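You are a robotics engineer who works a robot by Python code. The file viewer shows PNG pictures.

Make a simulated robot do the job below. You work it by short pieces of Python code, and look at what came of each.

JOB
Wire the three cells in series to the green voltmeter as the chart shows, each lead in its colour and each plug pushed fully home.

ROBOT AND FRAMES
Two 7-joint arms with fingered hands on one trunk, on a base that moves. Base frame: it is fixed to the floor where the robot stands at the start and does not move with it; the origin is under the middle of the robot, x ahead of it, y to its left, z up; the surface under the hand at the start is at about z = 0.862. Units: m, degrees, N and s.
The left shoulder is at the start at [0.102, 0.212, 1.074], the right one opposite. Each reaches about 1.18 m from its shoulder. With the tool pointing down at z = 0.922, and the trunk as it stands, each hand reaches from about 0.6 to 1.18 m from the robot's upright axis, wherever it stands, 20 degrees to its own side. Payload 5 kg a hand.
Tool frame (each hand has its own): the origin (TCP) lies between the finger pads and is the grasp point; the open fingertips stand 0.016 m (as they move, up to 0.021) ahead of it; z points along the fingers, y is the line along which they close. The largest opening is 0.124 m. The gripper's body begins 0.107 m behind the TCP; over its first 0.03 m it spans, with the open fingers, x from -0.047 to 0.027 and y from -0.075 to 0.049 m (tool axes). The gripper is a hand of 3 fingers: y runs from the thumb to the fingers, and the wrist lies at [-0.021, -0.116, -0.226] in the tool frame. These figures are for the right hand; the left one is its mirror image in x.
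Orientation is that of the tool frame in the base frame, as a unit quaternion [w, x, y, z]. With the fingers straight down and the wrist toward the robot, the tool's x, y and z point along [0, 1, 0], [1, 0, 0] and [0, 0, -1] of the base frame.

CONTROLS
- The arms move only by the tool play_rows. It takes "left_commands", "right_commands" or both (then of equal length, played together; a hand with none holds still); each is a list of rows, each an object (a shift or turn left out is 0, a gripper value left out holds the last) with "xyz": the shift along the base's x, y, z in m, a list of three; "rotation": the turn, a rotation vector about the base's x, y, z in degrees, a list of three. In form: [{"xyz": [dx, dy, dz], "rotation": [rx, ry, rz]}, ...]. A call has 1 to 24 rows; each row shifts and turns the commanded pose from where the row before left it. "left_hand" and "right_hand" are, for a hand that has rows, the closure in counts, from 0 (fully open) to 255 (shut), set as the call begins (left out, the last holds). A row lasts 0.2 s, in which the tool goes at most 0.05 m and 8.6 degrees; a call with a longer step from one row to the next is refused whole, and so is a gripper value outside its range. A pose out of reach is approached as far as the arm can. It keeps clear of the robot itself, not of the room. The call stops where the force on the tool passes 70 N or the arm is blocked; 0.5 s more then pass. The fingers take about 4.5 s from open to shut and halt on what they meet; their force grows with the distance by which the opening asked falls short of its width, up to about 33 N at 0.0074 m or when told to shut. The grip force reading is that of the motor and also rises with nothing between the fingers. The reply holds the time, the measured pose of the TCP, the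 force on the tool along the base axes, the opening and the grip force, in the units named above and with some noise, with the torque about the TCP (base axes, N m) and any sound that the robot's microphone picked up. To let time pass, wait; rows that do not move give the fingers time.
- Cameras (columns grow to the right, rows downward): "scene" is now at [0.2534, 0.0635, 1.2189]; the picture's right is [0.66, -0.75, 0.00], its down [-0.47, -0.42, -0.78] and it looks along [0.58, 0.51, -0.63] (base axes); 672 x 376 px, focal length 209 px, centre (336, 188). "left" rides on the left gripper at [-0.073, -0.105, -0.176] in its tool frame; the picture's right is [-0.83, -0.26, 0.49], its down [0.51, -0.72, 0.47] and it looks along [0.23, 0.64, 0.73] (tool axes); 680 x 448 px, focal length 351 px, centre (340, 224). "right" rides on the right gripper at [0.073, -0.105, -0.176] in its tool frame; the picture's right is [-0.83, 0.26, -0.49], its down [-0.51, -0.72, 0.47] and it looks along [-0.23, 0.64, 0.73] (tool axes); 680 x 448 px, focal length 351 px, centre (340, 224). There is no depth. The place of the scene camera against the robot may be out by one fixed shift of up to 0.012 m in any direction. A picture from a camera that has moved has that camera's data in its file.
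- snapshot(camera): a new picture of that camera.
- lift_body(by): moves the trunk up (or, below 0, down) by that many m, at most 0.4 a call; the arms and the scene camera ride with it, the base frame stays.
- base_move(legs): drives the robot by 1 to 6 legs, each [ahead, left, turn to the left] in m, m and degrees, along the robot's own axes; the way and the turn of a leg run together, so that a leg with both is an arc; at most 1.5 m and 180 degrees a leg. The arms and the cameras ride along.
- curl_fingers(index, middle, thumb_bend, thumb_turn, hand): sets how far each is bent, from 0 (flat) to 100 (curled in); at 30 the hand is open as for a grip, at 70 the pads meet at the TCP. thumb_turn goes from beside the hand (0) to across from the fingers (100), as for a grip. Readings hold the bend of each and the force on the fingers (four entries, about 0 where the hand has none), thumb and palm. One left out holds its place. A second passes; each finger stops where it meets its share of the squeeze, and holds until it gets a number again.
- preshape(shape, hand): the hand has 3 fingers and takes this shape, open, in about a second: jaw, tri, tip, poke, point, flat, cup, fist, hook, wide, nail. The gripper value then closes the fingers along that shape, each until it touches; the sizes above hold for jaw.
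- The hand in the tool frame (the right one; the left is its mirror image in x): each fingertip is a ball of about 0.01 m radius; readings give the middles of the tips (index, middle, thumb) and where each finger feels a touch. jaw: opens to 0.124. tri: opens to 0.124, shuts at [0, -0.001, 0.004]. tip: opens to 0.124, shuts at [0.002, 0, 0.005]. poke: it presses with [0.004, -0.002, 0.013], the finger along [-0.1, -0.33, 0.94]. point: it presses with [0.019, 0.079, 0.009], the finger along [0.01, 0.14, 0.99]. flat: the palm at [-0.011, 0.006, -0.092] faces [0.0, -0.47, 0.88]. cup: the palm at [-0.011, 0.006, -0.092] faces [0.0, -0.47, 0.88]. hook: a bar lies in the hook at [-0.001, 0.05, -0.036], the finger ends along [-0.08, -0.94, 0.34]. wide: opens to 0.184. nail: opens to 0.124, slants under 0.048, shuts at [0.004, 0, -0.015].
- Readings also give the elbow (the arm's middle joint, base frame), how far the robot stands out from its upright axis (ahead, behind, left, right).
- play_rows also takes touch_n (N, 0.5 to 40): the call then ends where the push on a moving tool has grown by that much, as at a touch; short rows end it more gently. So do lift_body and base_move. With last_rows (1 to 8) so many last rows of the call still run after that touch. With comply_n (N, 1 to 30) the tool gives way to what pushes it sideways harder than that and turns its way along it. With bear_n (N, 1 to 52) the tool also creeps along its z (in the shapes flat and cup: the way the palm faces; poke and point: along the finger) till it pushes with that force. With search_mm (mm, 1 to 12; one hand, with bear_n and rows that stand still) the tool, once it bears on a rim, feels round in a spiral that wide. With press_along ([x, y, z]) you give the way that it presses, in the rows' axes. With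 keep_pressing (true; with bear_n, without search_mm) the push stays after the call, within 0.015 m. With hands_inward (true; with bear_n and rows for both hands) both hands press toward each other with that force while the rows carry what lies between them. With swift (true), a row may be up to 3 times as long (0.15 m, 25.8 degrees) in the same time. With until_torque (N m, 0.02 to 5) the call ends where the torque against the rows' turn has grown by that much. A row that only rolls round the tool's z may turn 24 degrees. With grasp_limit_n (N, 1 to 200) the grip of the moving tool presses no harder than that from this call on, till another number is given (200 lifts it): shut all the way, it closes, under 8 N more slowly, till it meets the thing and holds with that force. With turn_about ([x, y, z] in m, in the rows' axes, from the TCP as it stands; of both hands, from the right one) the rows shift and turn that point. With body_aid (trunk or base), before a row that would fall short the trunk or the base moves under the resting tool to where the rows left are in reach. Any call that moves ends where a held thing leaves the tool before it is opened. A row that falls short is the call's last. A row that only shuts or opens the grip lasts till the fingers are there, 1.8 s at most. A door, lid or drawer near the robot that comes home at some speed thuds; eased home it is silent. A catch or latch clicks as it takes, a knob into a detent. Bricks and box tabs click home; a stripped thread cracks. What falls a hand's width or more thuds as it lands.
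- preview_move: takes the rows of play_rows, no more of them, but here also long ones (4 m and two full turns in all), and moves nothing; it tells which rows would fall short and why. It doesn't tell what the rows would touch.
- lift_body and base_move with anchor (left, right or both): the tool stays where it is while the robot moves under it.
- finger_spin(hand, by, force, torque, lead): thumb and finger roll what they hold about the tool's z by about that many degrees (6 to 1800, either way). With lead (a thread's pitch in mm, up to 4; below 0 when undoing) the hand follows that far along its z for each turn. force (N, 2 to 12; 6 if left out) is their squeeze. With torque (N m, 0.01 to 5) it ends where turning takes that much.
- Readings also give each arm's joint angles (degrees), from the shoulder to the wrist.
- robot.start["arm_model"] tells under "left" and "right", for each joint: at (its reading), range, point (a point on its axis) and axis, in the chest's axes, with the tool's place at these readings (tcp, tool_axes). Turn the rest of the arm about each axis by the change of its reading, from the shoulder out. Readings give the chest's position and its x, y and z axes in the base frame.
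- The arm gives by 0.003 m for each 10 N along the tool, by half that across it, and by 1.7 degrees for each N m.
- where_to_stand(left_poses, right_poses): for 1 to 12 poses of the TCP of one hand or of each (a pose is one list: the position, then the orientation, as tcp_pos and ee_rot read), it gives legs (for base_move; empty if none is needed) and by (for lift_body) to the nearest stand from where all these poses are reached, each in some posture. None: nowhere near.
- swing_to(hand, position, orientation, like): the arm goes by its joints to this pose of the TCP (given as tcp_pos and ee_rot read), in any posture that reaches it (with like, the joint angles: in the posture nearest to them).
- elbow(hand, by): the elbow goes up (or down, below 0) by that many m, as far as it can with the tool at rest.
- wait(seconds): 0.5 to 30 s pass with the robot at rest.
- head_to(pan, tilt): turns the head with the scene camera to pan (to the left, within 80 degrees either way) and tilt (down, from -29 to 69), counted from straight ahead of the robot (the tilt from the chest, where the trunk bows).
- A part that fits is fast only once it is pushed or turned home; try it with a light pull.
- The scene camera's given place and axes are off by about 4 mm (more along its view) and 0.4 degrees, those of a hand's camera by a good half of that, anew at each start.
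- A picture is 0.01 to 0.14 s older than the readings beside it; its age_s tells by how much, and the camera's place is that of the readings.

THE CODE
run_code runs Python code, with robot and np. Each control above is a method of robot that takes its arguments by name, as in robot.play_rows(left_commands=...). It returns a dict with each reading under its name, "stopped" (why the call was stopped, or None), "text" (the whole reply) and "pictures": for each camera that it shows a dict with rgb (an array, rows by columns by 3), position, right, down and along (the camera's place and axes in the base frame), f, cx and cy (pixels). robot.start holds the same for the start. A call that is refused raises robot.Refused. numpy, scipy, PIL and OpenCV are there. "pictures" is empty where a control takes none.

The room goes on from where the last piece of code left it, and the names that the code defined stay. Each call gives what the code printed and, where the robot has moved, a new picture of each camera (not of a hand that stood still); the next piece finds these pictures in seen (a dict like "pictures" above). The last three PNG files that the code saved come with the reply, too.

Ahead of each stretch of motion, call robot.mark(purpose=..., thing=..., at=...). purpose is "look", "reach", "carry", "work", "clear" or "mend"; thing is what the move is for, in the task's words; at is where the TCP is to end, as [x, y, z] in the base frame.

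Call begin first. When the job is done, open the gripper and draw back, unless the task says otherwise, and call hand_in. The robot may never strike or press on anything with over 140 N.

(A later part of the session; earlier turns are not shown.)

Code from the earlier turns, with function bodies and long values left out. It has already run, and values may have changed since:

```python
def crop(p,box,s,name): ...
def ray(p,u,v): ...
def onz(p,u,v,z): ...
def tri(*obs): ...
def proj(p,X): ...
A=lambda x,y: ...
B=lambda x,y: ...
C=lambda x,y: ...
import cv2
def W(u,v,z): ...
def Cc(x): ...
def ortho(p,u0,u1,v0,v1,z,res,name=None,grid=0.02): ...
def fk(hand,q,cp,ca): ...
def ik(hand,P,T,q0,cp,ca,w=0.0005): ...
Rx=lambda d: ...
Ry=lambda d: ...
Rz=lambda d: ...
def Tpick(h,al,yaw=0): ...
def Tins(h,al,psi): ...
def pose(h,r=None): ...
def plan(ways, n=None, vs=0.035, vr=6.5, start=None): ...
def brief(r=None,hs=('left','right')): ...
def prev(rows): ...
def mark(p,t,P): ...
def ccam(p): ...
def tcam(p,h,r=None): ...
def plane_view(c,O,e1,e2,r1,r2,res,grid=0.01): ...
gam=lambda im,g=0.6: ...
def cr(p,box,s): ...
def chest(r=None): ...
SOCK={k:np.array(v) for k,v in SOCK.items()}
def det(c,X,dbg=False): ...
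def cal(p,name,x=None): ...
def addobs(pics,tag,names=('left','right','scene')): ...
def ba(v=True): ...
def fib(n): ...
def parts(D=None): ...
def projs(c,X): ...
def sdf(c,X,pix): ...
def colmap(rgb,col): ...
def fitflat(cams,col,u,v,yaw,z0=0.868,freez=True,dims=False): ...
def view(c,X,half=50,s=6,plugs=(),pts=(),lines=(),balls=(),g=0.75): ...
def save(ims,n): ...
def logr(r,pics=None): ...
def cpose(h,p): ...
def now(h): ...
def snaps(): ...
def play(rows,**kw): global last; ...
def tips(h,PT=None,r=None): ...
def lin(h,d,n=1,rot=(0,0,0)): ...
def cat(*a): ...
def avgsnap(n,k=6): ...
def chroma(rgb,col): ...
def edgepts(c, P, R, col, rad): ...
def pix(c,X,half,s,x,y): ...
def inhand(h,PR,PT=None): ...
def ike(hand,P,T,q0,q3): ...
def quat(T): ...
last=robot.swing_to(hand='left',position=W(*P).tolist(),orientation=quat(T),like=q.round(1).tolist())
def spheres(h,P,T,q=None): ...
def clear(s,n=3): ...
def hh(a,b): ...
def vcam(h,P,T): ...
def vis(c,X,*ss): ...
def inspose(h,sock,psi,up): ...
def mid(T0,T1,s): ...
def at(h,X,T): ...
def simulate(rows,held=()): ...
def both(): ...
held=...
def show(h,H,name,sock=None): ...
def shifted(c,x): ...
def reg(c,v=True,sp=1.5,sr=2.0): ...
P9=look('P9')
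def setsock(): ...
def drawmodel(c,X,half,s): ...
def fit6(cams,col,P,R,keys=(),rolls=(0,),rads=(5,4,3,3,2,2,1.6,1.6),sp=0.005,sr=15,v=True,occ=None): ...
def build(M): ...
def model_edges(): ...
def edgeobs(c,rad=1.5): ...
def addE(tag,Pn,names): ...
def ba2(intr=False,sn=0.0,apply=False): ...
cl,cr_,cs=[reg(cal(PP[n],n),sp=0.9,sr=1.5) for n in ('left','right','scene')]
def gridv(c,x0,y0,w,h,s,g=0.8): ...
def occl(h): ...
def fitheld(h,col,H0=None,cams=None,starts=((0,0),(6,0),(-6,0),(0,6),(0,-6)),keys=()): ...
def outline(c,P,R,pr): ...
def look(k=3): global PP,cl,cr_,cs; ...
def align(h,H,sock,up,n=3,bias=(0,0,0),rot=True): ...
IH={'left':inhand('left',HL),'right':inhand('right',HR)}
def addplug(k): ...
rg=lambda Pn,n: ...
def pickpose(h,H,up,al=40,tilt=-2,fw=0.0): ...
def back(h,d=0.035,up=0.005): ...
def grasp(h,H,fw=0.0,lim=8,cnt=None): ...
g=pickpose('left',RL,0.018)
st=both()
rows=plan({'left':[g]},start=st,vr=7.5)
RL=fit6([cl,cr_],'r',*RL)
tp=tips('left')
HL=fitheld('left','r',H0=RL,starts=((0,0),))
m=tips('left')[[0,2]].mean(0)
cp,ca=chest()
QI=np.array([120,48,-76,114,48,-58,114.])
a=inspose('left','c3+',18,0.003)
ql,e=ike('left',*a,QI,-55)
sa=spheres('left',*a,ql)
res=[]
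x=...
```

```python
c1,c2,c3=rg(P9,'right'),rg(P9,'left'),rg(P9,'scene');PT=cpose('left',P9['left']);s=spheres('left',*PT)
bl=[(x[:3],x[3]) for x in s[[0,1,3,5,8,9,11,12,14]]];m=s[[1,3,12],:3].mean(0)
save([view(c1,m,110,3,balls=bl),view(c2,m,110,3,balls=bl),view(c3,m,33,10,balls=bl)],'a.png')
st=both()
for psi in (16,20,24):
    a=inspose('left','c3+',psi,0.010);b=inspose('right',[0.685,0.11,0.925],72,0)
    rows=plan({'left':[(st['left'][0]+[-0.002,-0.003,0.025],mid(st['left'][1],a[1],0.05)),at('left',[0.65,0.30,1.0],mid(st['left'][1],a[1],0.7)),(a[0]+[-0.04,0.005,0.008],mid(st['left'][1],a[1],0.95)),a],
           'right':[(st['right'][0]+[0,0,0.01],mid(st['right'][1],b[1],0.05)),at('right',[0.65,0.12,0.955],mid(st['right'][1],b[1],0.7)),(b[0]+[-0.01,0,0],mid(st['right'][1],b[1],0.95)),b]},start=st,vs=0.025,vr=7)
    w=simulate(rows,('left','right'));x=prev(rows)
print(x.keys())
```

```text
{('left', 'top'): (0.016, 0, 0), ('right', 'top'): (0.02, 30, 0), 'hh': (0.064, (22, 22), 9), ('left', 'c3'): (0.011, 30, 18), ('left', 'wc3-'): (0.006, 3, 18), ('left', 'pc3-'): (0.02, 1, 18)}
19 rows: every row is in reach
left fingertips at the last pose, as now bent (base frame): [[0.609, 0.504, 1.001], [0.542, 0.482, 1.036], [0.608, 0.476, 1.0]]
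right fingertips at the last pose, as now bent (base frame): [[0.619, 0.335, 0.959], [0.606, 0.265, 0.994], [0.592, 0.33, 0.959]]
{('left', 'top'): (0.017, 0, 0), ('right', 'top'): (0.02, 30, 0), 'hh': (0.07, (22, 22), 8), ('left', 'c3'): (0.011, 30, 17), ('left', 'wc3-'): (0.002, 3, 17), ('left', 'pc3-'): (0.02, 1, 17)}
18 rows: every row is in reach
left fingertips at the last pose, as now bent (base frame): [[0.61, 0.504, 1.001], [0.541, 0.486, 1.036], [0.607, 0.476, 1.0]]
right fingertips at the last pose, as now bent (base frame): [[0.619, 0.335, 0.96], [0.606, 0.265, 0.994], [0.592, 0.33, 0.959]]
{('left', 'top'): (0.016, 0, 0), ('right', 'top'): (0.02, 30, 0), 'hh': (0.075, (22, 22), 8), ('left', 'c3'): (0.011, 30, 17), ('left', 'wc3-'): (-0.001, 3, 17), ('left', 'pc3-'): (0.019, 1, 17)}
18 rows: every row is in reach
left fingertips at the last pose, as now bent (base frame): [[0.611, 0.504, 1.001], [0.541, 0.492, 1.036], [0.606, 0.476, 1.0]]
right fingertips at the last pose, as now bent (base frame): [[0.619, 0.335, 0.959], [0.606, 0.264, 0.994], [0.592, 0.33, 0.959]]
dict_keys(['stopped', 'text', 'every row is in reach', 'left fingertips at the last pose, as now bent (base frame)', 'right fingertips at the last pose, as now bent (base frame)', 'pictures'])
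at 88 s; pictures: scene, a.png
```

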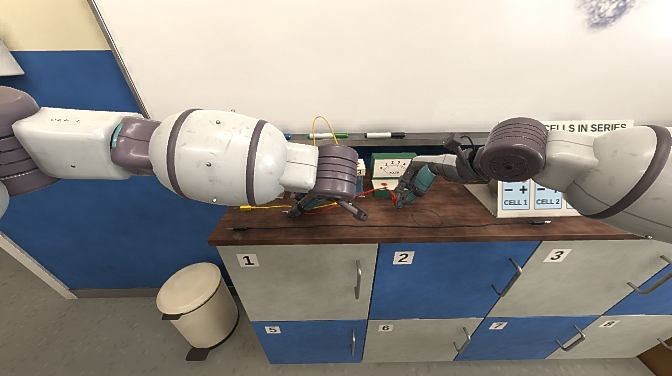

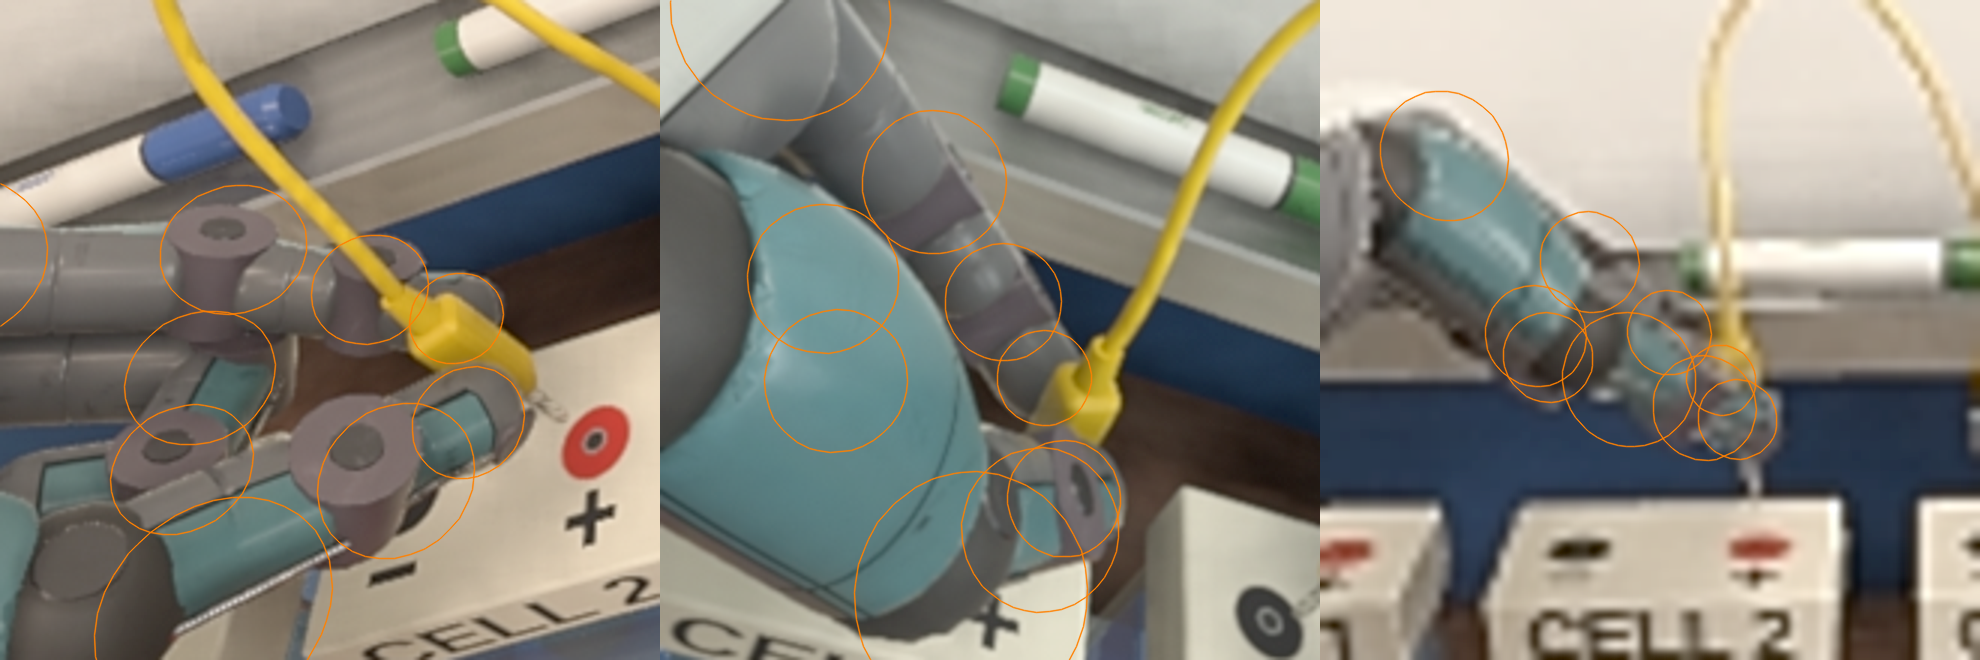

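```python
a=inspose('left','c3+',18,0.009);b=inspose('right',[0.685,0.11,0.925],72,0)
rows=plan({'left':[(st['left'][0]+[-0.002,-0.003,0.025],mid(st['left'][1],a[1],0.05)),at('left',[0.65,0.30,1.0],mid(st['left'][1],a[1],0.7)),(a[0]+[-0.04,0.003,0.008],mid(st['left'][1],a[1],0.95)),a],
           'right':[(st['right'][0]+[0,0,0.01],mid(st['right'][1],b[1],0.05)),at('right',[0.65,0.125,0.955],mid(st['right'][1],b[1],0.7)),(b[0]+[-0.01,0,0],mid(st['right'][1],b[1],0.95)),b]},start=st,vs=0.025,vr=7)
x=prev(cat(rows,{**lin('left',[0,0,-0.032],2),**lin('right',[0,0,0],2)}))
assert x['text'].startswith('every row')
mark('carry','red lead',a[0])
r=play(rows,grasp_limit_n=20)
look();HL=fitheld('left','r');show('left',HL,'a.png','c3+');print(SOCK['c3+']);IH['left']=inhand('left',HL);print(IH['left'])
```

```text
21 rows: every row is in reach
left fingertips at the last pose, as now bent (base frame): [[0.61, 0.503, 0.968], [0.541, 0.484, 1.003], [0.608, 0.475, 0.967]]
right fingertips at the last pose, as now bent (base frame): [[0.619, 0.335, 0.959], [0.606, 0.265, 0.994], [0.592, 0.331, 0.959]]
t 92.0 stopped: None
  >> left_touch: [[-0.0025, 0.0058, 0.0045], -, [-0.0016, -0.0058, 0.0046]]
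  >> right_touch: [[0.0033, 0.0068, 0.0053], -, [0.0009, -0.0066, 0.0043]]
  >> left joints allow a turn about the tool's z of: [360.0, -10.0]
  >> right joints allow a turn about the tool's z of: [120.0, -30.0]
left P [0.7371 0.2535 1.0017] z [ 0.741 -0.238 -0.628] y [0.31  0.951 0.005] F [-1.3  0.4 -0.1] M [ 0.01  0.01 -0.03] w 0.008 f 8.9 [8.4, 0.1, 0.0, 0.0, 8.5, 0.0]
    tips [[-0.0025, 0.0135, 0.0048], [0.0139, -0.0027, -0.0723], [-0.0002, -0.0148, 0.0032]] q [138.1, 18.7, -96.1, 106.3, 43.1, -107.1, 170.6] elb [0.46 0.64 1.16]
right P [0.6809 0.1003 0.9609] z [ 0.23   0.76  -0.607] y [ 0.951 -0.308 -0.025] F [-0.1  0.1  0.4] M [-0.02  0.02 -0.01] w 0.0088 f 8.8 [7.9, 0.0, 0.0, 0.0, 8.0, 0.1]
    tips [[0.0027, 0.0128, 0.0047], [-0.0119, -0.0034, -0.0707], [0.0009, -0.0137, 0.0028]] q [118.1, 70.9, -78.6, 118.4, 63.9, -38.1, 95.7] elb [ 0.19 -0.34  1.05]
reg [ 0.4  0.6 -0.7  0.8  0.1  0.4] n 107 inl 101 mad 0.21
reg [-0.3 -0.4 -0.2 -1.4  0.9 -1.1] n 272 inl 260 mad 0.12
reg [ 0.1  0.3  0.2  0.6  0.1 -0.7] n 348 inl 303 mad 0.12
left plug [0.7474 0.2496 1.0003] axis [ 0.054  0.027 -0.998] side [-0.41 -0.91 -0.05] tip [0.7492 0.2505 0.9663] 100 [(58, 115), (53, 125)] []
left plug [0.7474 0.2496 1.0003] axis [ 0.057  0.029 -0.998] side [-0.41 -0.91 -0.05] tip [0.7494 0.2506 0.9663] 99 [(58, 114), (51, 123)] []
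left plug [0.7475 0.2497 1.0003] axis [ 0.063  0.032 -0.997] side [-0.41 -0.91 -0.06] tip [0.7496 0.2508 0.9664] 99 [(59, 114), (51, 123)] []
[0.7447 0.2481 0.9575]
(array([-0.0061,  0.002 ,  0.0095]), array([[ 0.7495,  0.1014,  0.6541],
       [ 0.0361, -0.993 ,  0.1127],
       [ 0.661 , -0.0609, -0.7479]]))
at 92 s; pictures: scene, right, left, a.png
```

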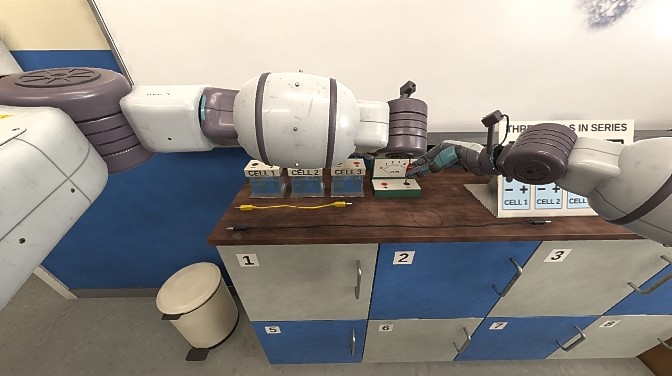

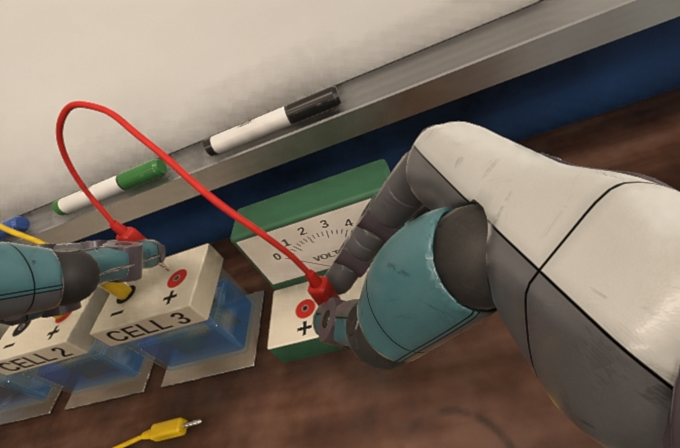

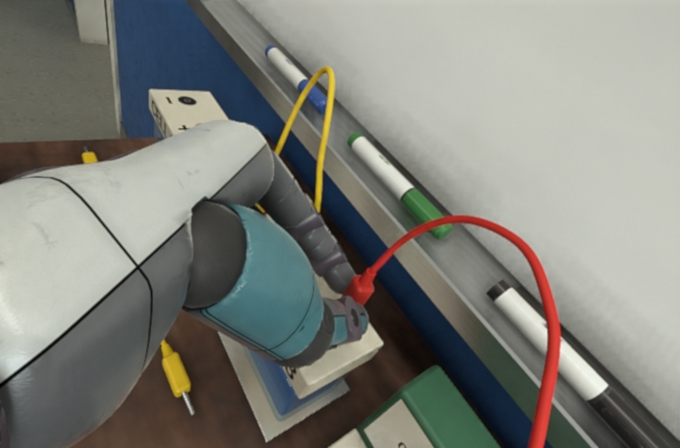

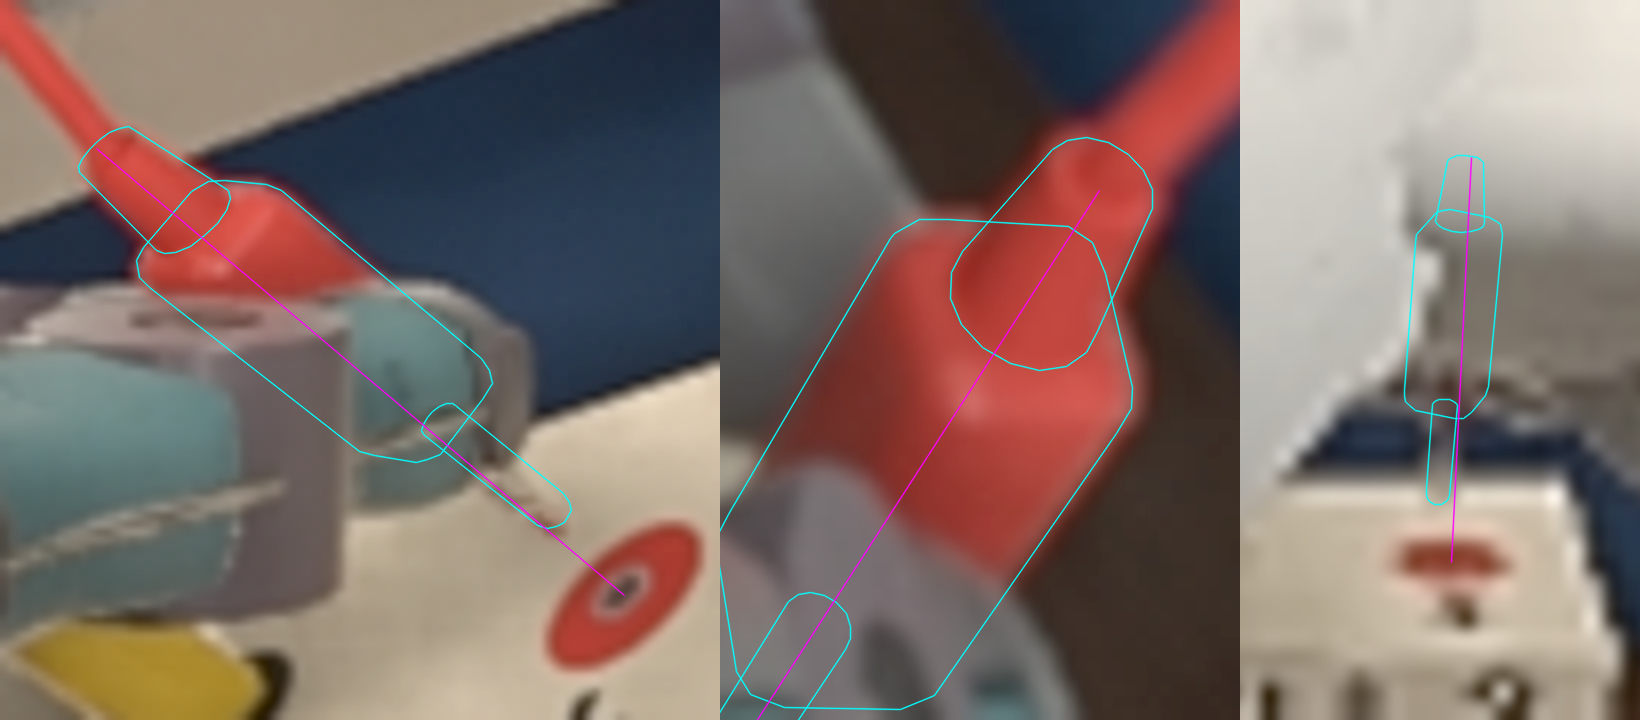

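```python
look(8)
a=gridv(cr_,145,245,50,50,16,1.4);b=gridv(cs,345,145,30,30,26,1.0)
save([a[:780],b],'a.png');print(projs(cr_,HL[0]+HL[1][:,0]*0.032),projs(cr_,SOCK['c3+']),projs(cs,SOCK['c3+']),cr_['position'],cl['position'])
```

```text
reg [ 0.2  0.8 -0.7  0.5 -0.2 -0.1] n 104 inl 99 mad 0.21
reg [-0.3 -0.5 -0.3 -1.2  0.7 -1. ] n 268 inl 255 mad 0.11
reg [ 0.   0.3  0.2  0.5  0.1 -0.6] n 348 inl 303 mad 0.12
[167.5743 267.5163] [177.0744 278.4206] [356.653  163.2669] [0.5582 0.0406 1.1287] [0.6176 0.1818 1.1675]
at 92 s; pictures: a.png
```

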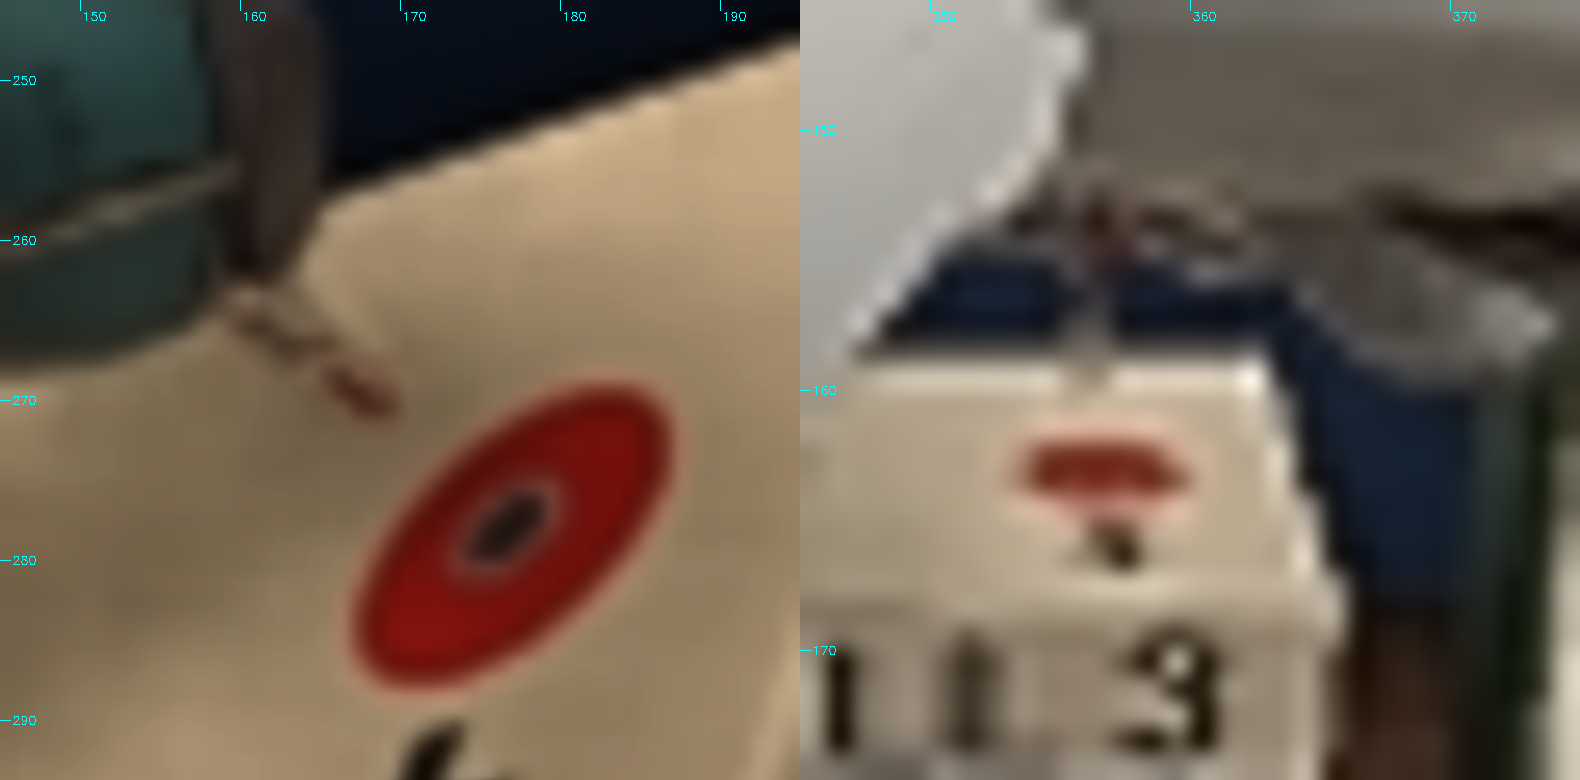

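```python
keys=[(cr_,0.032,167.7,268.7,(0.35,0.35)),(cs,0.026,356.1,158.3,(0.2,50))]
HL=fit6([cl,cr_],'r',*HL,keys=keys,rads=(3,2,2,1.6,1.6),occ=occl('left'),sp=0.002,sr=4);IH['left']=inhand('left',HL);print(IH['left'])
rows=align('left',HL,'c3+',0.003);x=prev(cat(rows,lin('left',[0,0,-0.03],2)))
assert x['text'].startswith('every row')
r=play(rows)
look(6);HL=fitheld('left','r',starts=((0,0),));show('left',HL,'b.png','c3+');print(SOCK['c3+'],held('left')[0]+held('left')[1][:,0]*0.034)
def zoom(sock,h,name):
    X=SOCK[sock];o=cr_ if h=='left' else cl;ims=[]
    for c,hw,s,g in((o,22,18,1.2),(cs,12,33,1.0)):
        uv=projs(c,X+[0,0,0.006]).astype(int)-hw;im=gridv(c,int(uv[0]),int(uv[1]),2*hw,2*hw,s,g)
        for z in(0.0005,0.005,0.01,0.015,0.02):
            p=((projs(c,X+[0,0,z])-uv)*s).astype(int);cv2.circle(im,(int(p[0]),int(p[1])),2,(255,0,255),-1)
        ims.append(im)
    save(ims,name)
zoom('c3+','left','a.png')
```

```text
plug [0.7472 0.2497 1.    ] axis [ 0.027  0.015 -1.   ] side [-0.41 -0.91 -0.02] tip [0.7481 0.2503 0.966 ] 99 [(60, 117), (51, 126)] [[0.0, 0.1], [-0.0, 0.5]]
(array([-0.0058,  0.0021,  0.0095]), array([[ 0.7645,  0.0802,  0.6397],
       [ 0.0167, -0.9944,  0.1047],
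       [ 0.6444, -0.0694, -0.7615]]))
left shift [-2.5 -1.6 -5.2] turn [-0.9  1.5  0. ]
5 rows: every row is in reach
left fingertips at the last pose, as now bent (base frame): [[0.608, 0.5, 0.964], [0.54, 0.483, 1.002], [0.606, 0.473, 0.964]]
t 92.8 stopped: None
  >> left_touch: [[-0.0019, 0.0053, 0.0052], -, [-0.001, -0.0052, 0.0038]]
  >> right_touch: [[0.0032, 0.0071, 0.0052], -, [0.0008, -0.0064, 0.0048]]
  >> left joints allow a turn about the tool's z of: [360.0, -10.0]
left P [0.7324 0.2494 0.9967] z [ 0.726 -0.25  -0.641] y [ 0.31   0.95  -0.019] F [0.7 0.1 0.2] M [-0.01  0.01 -0.01] w 0.0085 f 9.4 [8.2, 0.0, 0.1, 0.1, 8.2, 0.1]
    tips [[-0.0025, 0.0135, 0.0048], [0.0139, -0.0027, -0.0723], [-0.0002, -0.0148, 0.0032]] q [137.4, 18.7, -95.2, 106.2, 44.2, -107.0, 170.6] elb [0.46 0.64 1.16]
reg [-1.1  0.3  0.   0.4  0.4  0.1] n 146 inl 140 mad 0.19
reg [-0.5 -0.5  0.1 -1.5  0.8 -1.2] n 234 inl 220 mad 0.11
reg [-0.2  0.3  0.3  0.2  0.1 -0.4] n 327 inl 278 mad 0.13
left plug [0.7447 0.2477 0.9946] axis [ 0.008  0.009 -1.   ] side [-0.4  -0.92 -0.01] tip [0.745  0.248  0.9606] 92 [(57, 114), (40, 122)] []
[0.7447 0.2481 0.9575] [0.7453 0.2475 0.9607]
at 93 s; pictures: scene, left, b.png, a.png
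```

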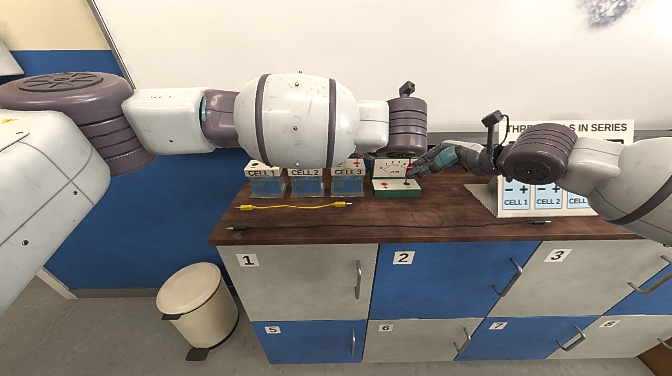

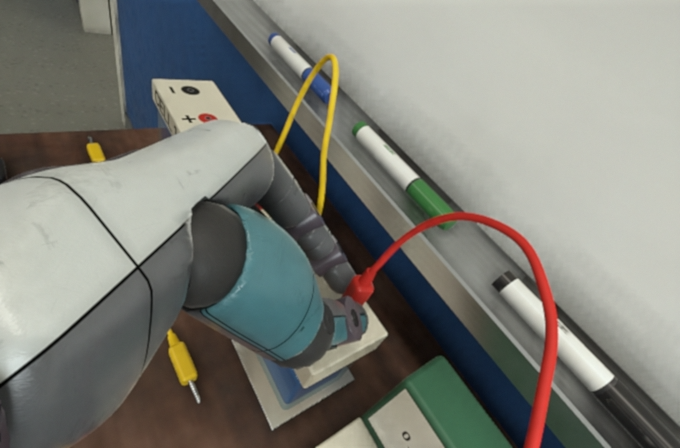

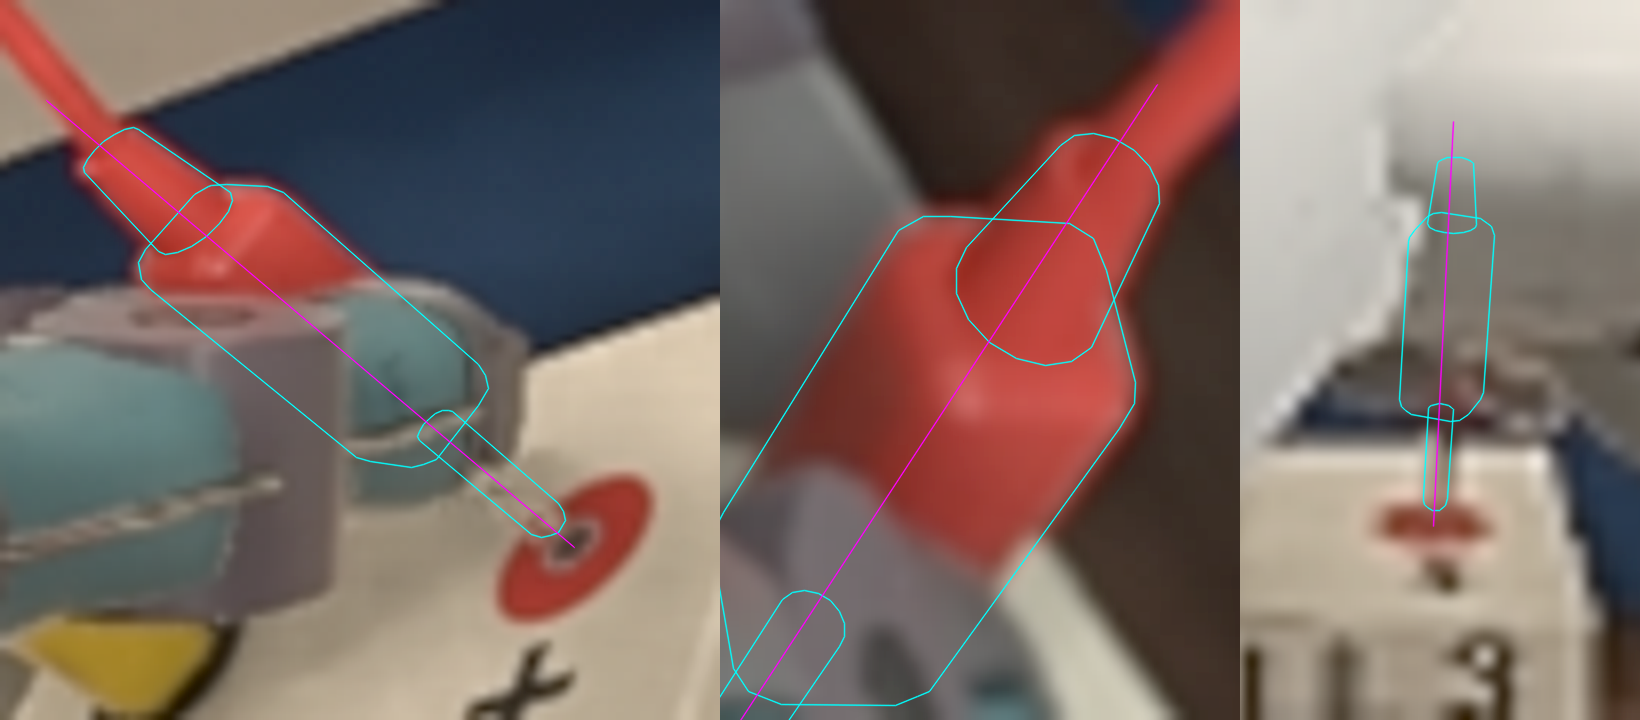

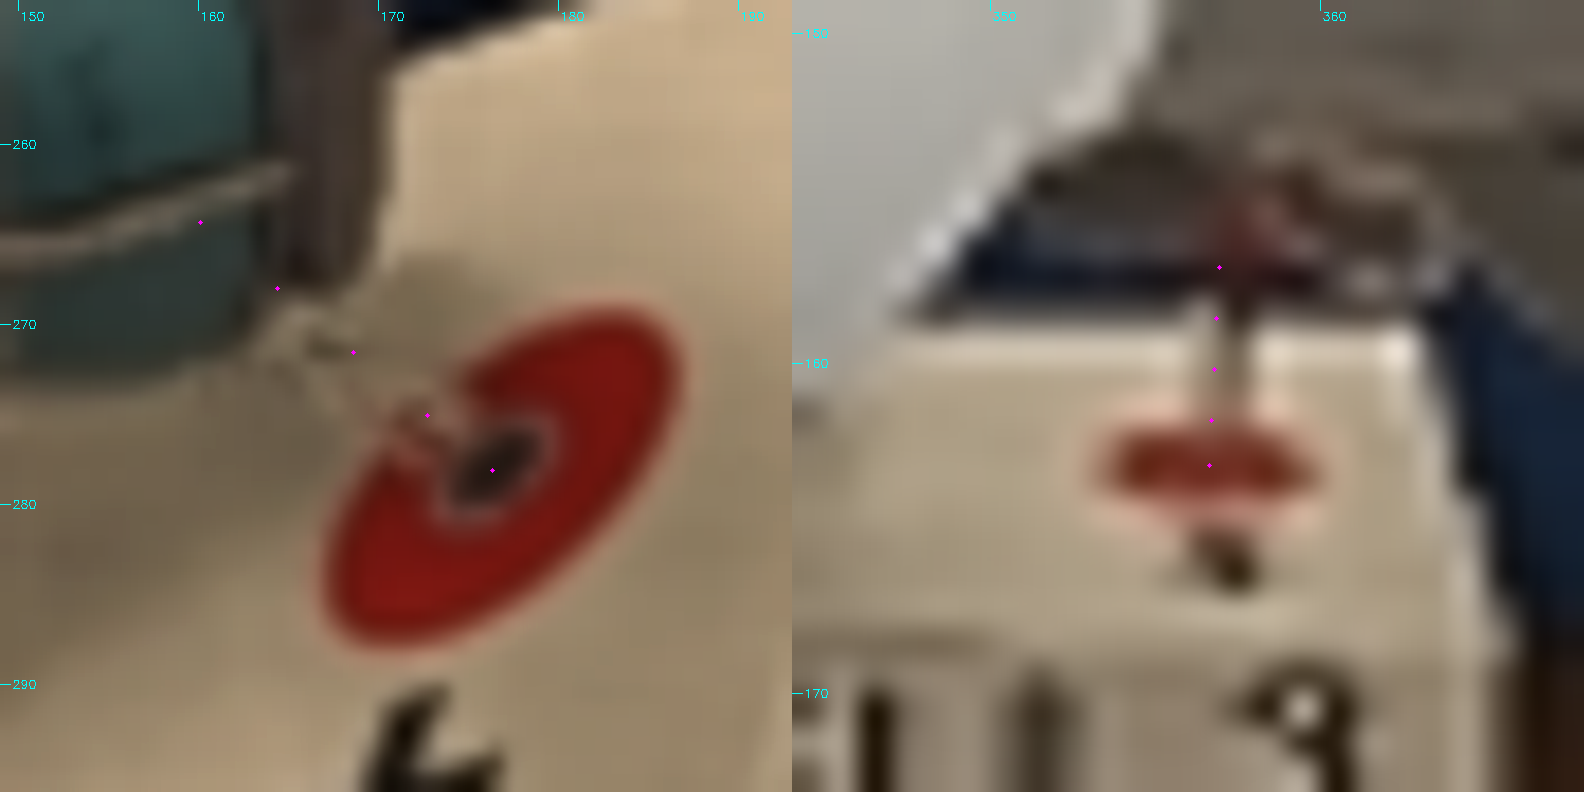

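```python
def insert(h,sock,col,corr=(0,0),thing=''):
    global last
    H=held(h);mark('work',thing,now(h)[0]+[0,0,SOCK[sock][2]+0.0157-H[0][2]])
    r=play(cat(lin(h,[corr[0],corr[1],-0.0005],1),lin(h,[0,0,0],7)),bear_n=3,press_along=[0,0,-1],grasp_limit_n=20)
    look();H=fitheld(h,col,starts=((0,0),));dep=SOCK[sock][2]+0.034-H[0][2];print('depth',dep)
    if dep>0.003:
        r=play(lin(h,[0,0,0],15),bear_n=14,press_along=[0,0,-1])
        look();H=fitheld(h,col,starts=((0,0),));print('depth',SOCK[sock][2]+0.034-H[0][2])
    show(h,H,'a.png',sock);zoom(sock,h,'b.png');return H
IH['left']=inhand('left',HL)
HL=insert('left','c3+','r',(0.0002,0.0004),'red plug into cell 3 plus')
```

```text
t 94.9 stopped: None
  >> left_mean force: [0.1, 0.3, 0.27]
  >> left_touch: [[-0.0018, 0.0058, 0.0045], -, [-0.0022, -0.0061, 0.004]]
  >> right_mean force: [-0.05, 0.01, -0.17]
  >> right_touch: [[0.003, 0.0062, 0.0051], -, [0.0013, -0.0061, 0.0038]]
  >> left joints allow a turn about the tool's z of: [360.0, -10.0]
left P [0.7333 0.2512 0.987 ] z [ 0.725 -0.248 -0.642] y [ 0.308  0.951 -0.02 ] F [0.  0.  2.6] M [ 0.03 -0.01  0.02] w 0.0085 f 8.7 [8.8, 0.0, 0.0, 0.0, 8.3, 0.0]
    tips [[-0.0025, 0.0135, 0.0048], [0.0139, -0.0027, -0.0723], [-0.0002, -0.0148, 0.0032]] q [136.6, 18.8, -95.5, 106.4, 43.4, -106.9, 171.0] elb [0.46 0.64 1.15]
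reg [ 0.5  0.7 -0.   0.6 -0.3 -0.9] n 155 inl 153 mad 0.2
reg [-0.4 -0.5 -0.  -1.3  0.7 -1. ] n 181 inl 174 mad 0.11
reg [-0.3  0.1  0.3  0.3  0.1 -0.2] n 231 inl 195 mad 0.11
left plug [0.7442 0.2477 0.9865] axis [ 0.018 -0.007 -1.   ] side [-0.41 -0.91 -0.  ] tip [0.7448 0.2475 0.9525] 89 [(53, 117), (39, 119)] []
depth 0.004949676238153011
t 98.1 stopped: None
  >> left_mean force: [-0.11, 1.07, 8.02]
  >> left_touch: [[-0.0026, 0.0064, 0.0053], -, [-0.003, -0.0062, 0.0052]]
  >> right_mean force: [-0.24, -0.1, -0.04]
  >> right_touch: [[0.0032, 0.0059, 0.0052], -, [0.0015, -0.0059, 0.0049]]
  >> left joints allow a turn about the tool's z of: [360.0, -10.0]
  >> heard: snap
left P [0.7328 0.2506 0.9733] z [ 0.732 -0.246 -0.635] y [ 0.305  0.952 -0.017] F [ 1.   1.6 11.8] M [-0.02 -0.12  0.03] w 0.0073 f 20.2 [20.8, 0.1, 0.0, 0.1, 19.2, 0.0]
    tips [[-0.0027, 0.0121, 0.0056], [0.0139, -0.0027, -0.0723], [-0.0021, -0.0134, 0.0033]] q [135.2, 18.8, -96.0, 106.6, 41.8, -106.9, 171.8] elb [0.47 0.64 1.14]
reg [-1.   0.6 -0.9 -0.6  0.4  0.8] n 182 inl 175 mad 0.19
reg [ 0.1 -0.6 -0.5 -0.6  0.5 -0.8] n 71 inl 68 mad 0.16
reg [ 0.6 -0.2 -0.1  1.1 -0.1 -0.9] n 159 inl 130 mad 0.18
left plug [0.7442 0.2481 0.974 ] axis [ 0.066  0.027 -0.997] side [-0.39 -0.92 -0.05] tip [0.7465 0.249  0.9401] 67 [(31, 110), (44, 110)] []
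depth 0.017471667321584672
at 98 s; pictures: scene, left, a.png, b.png
```

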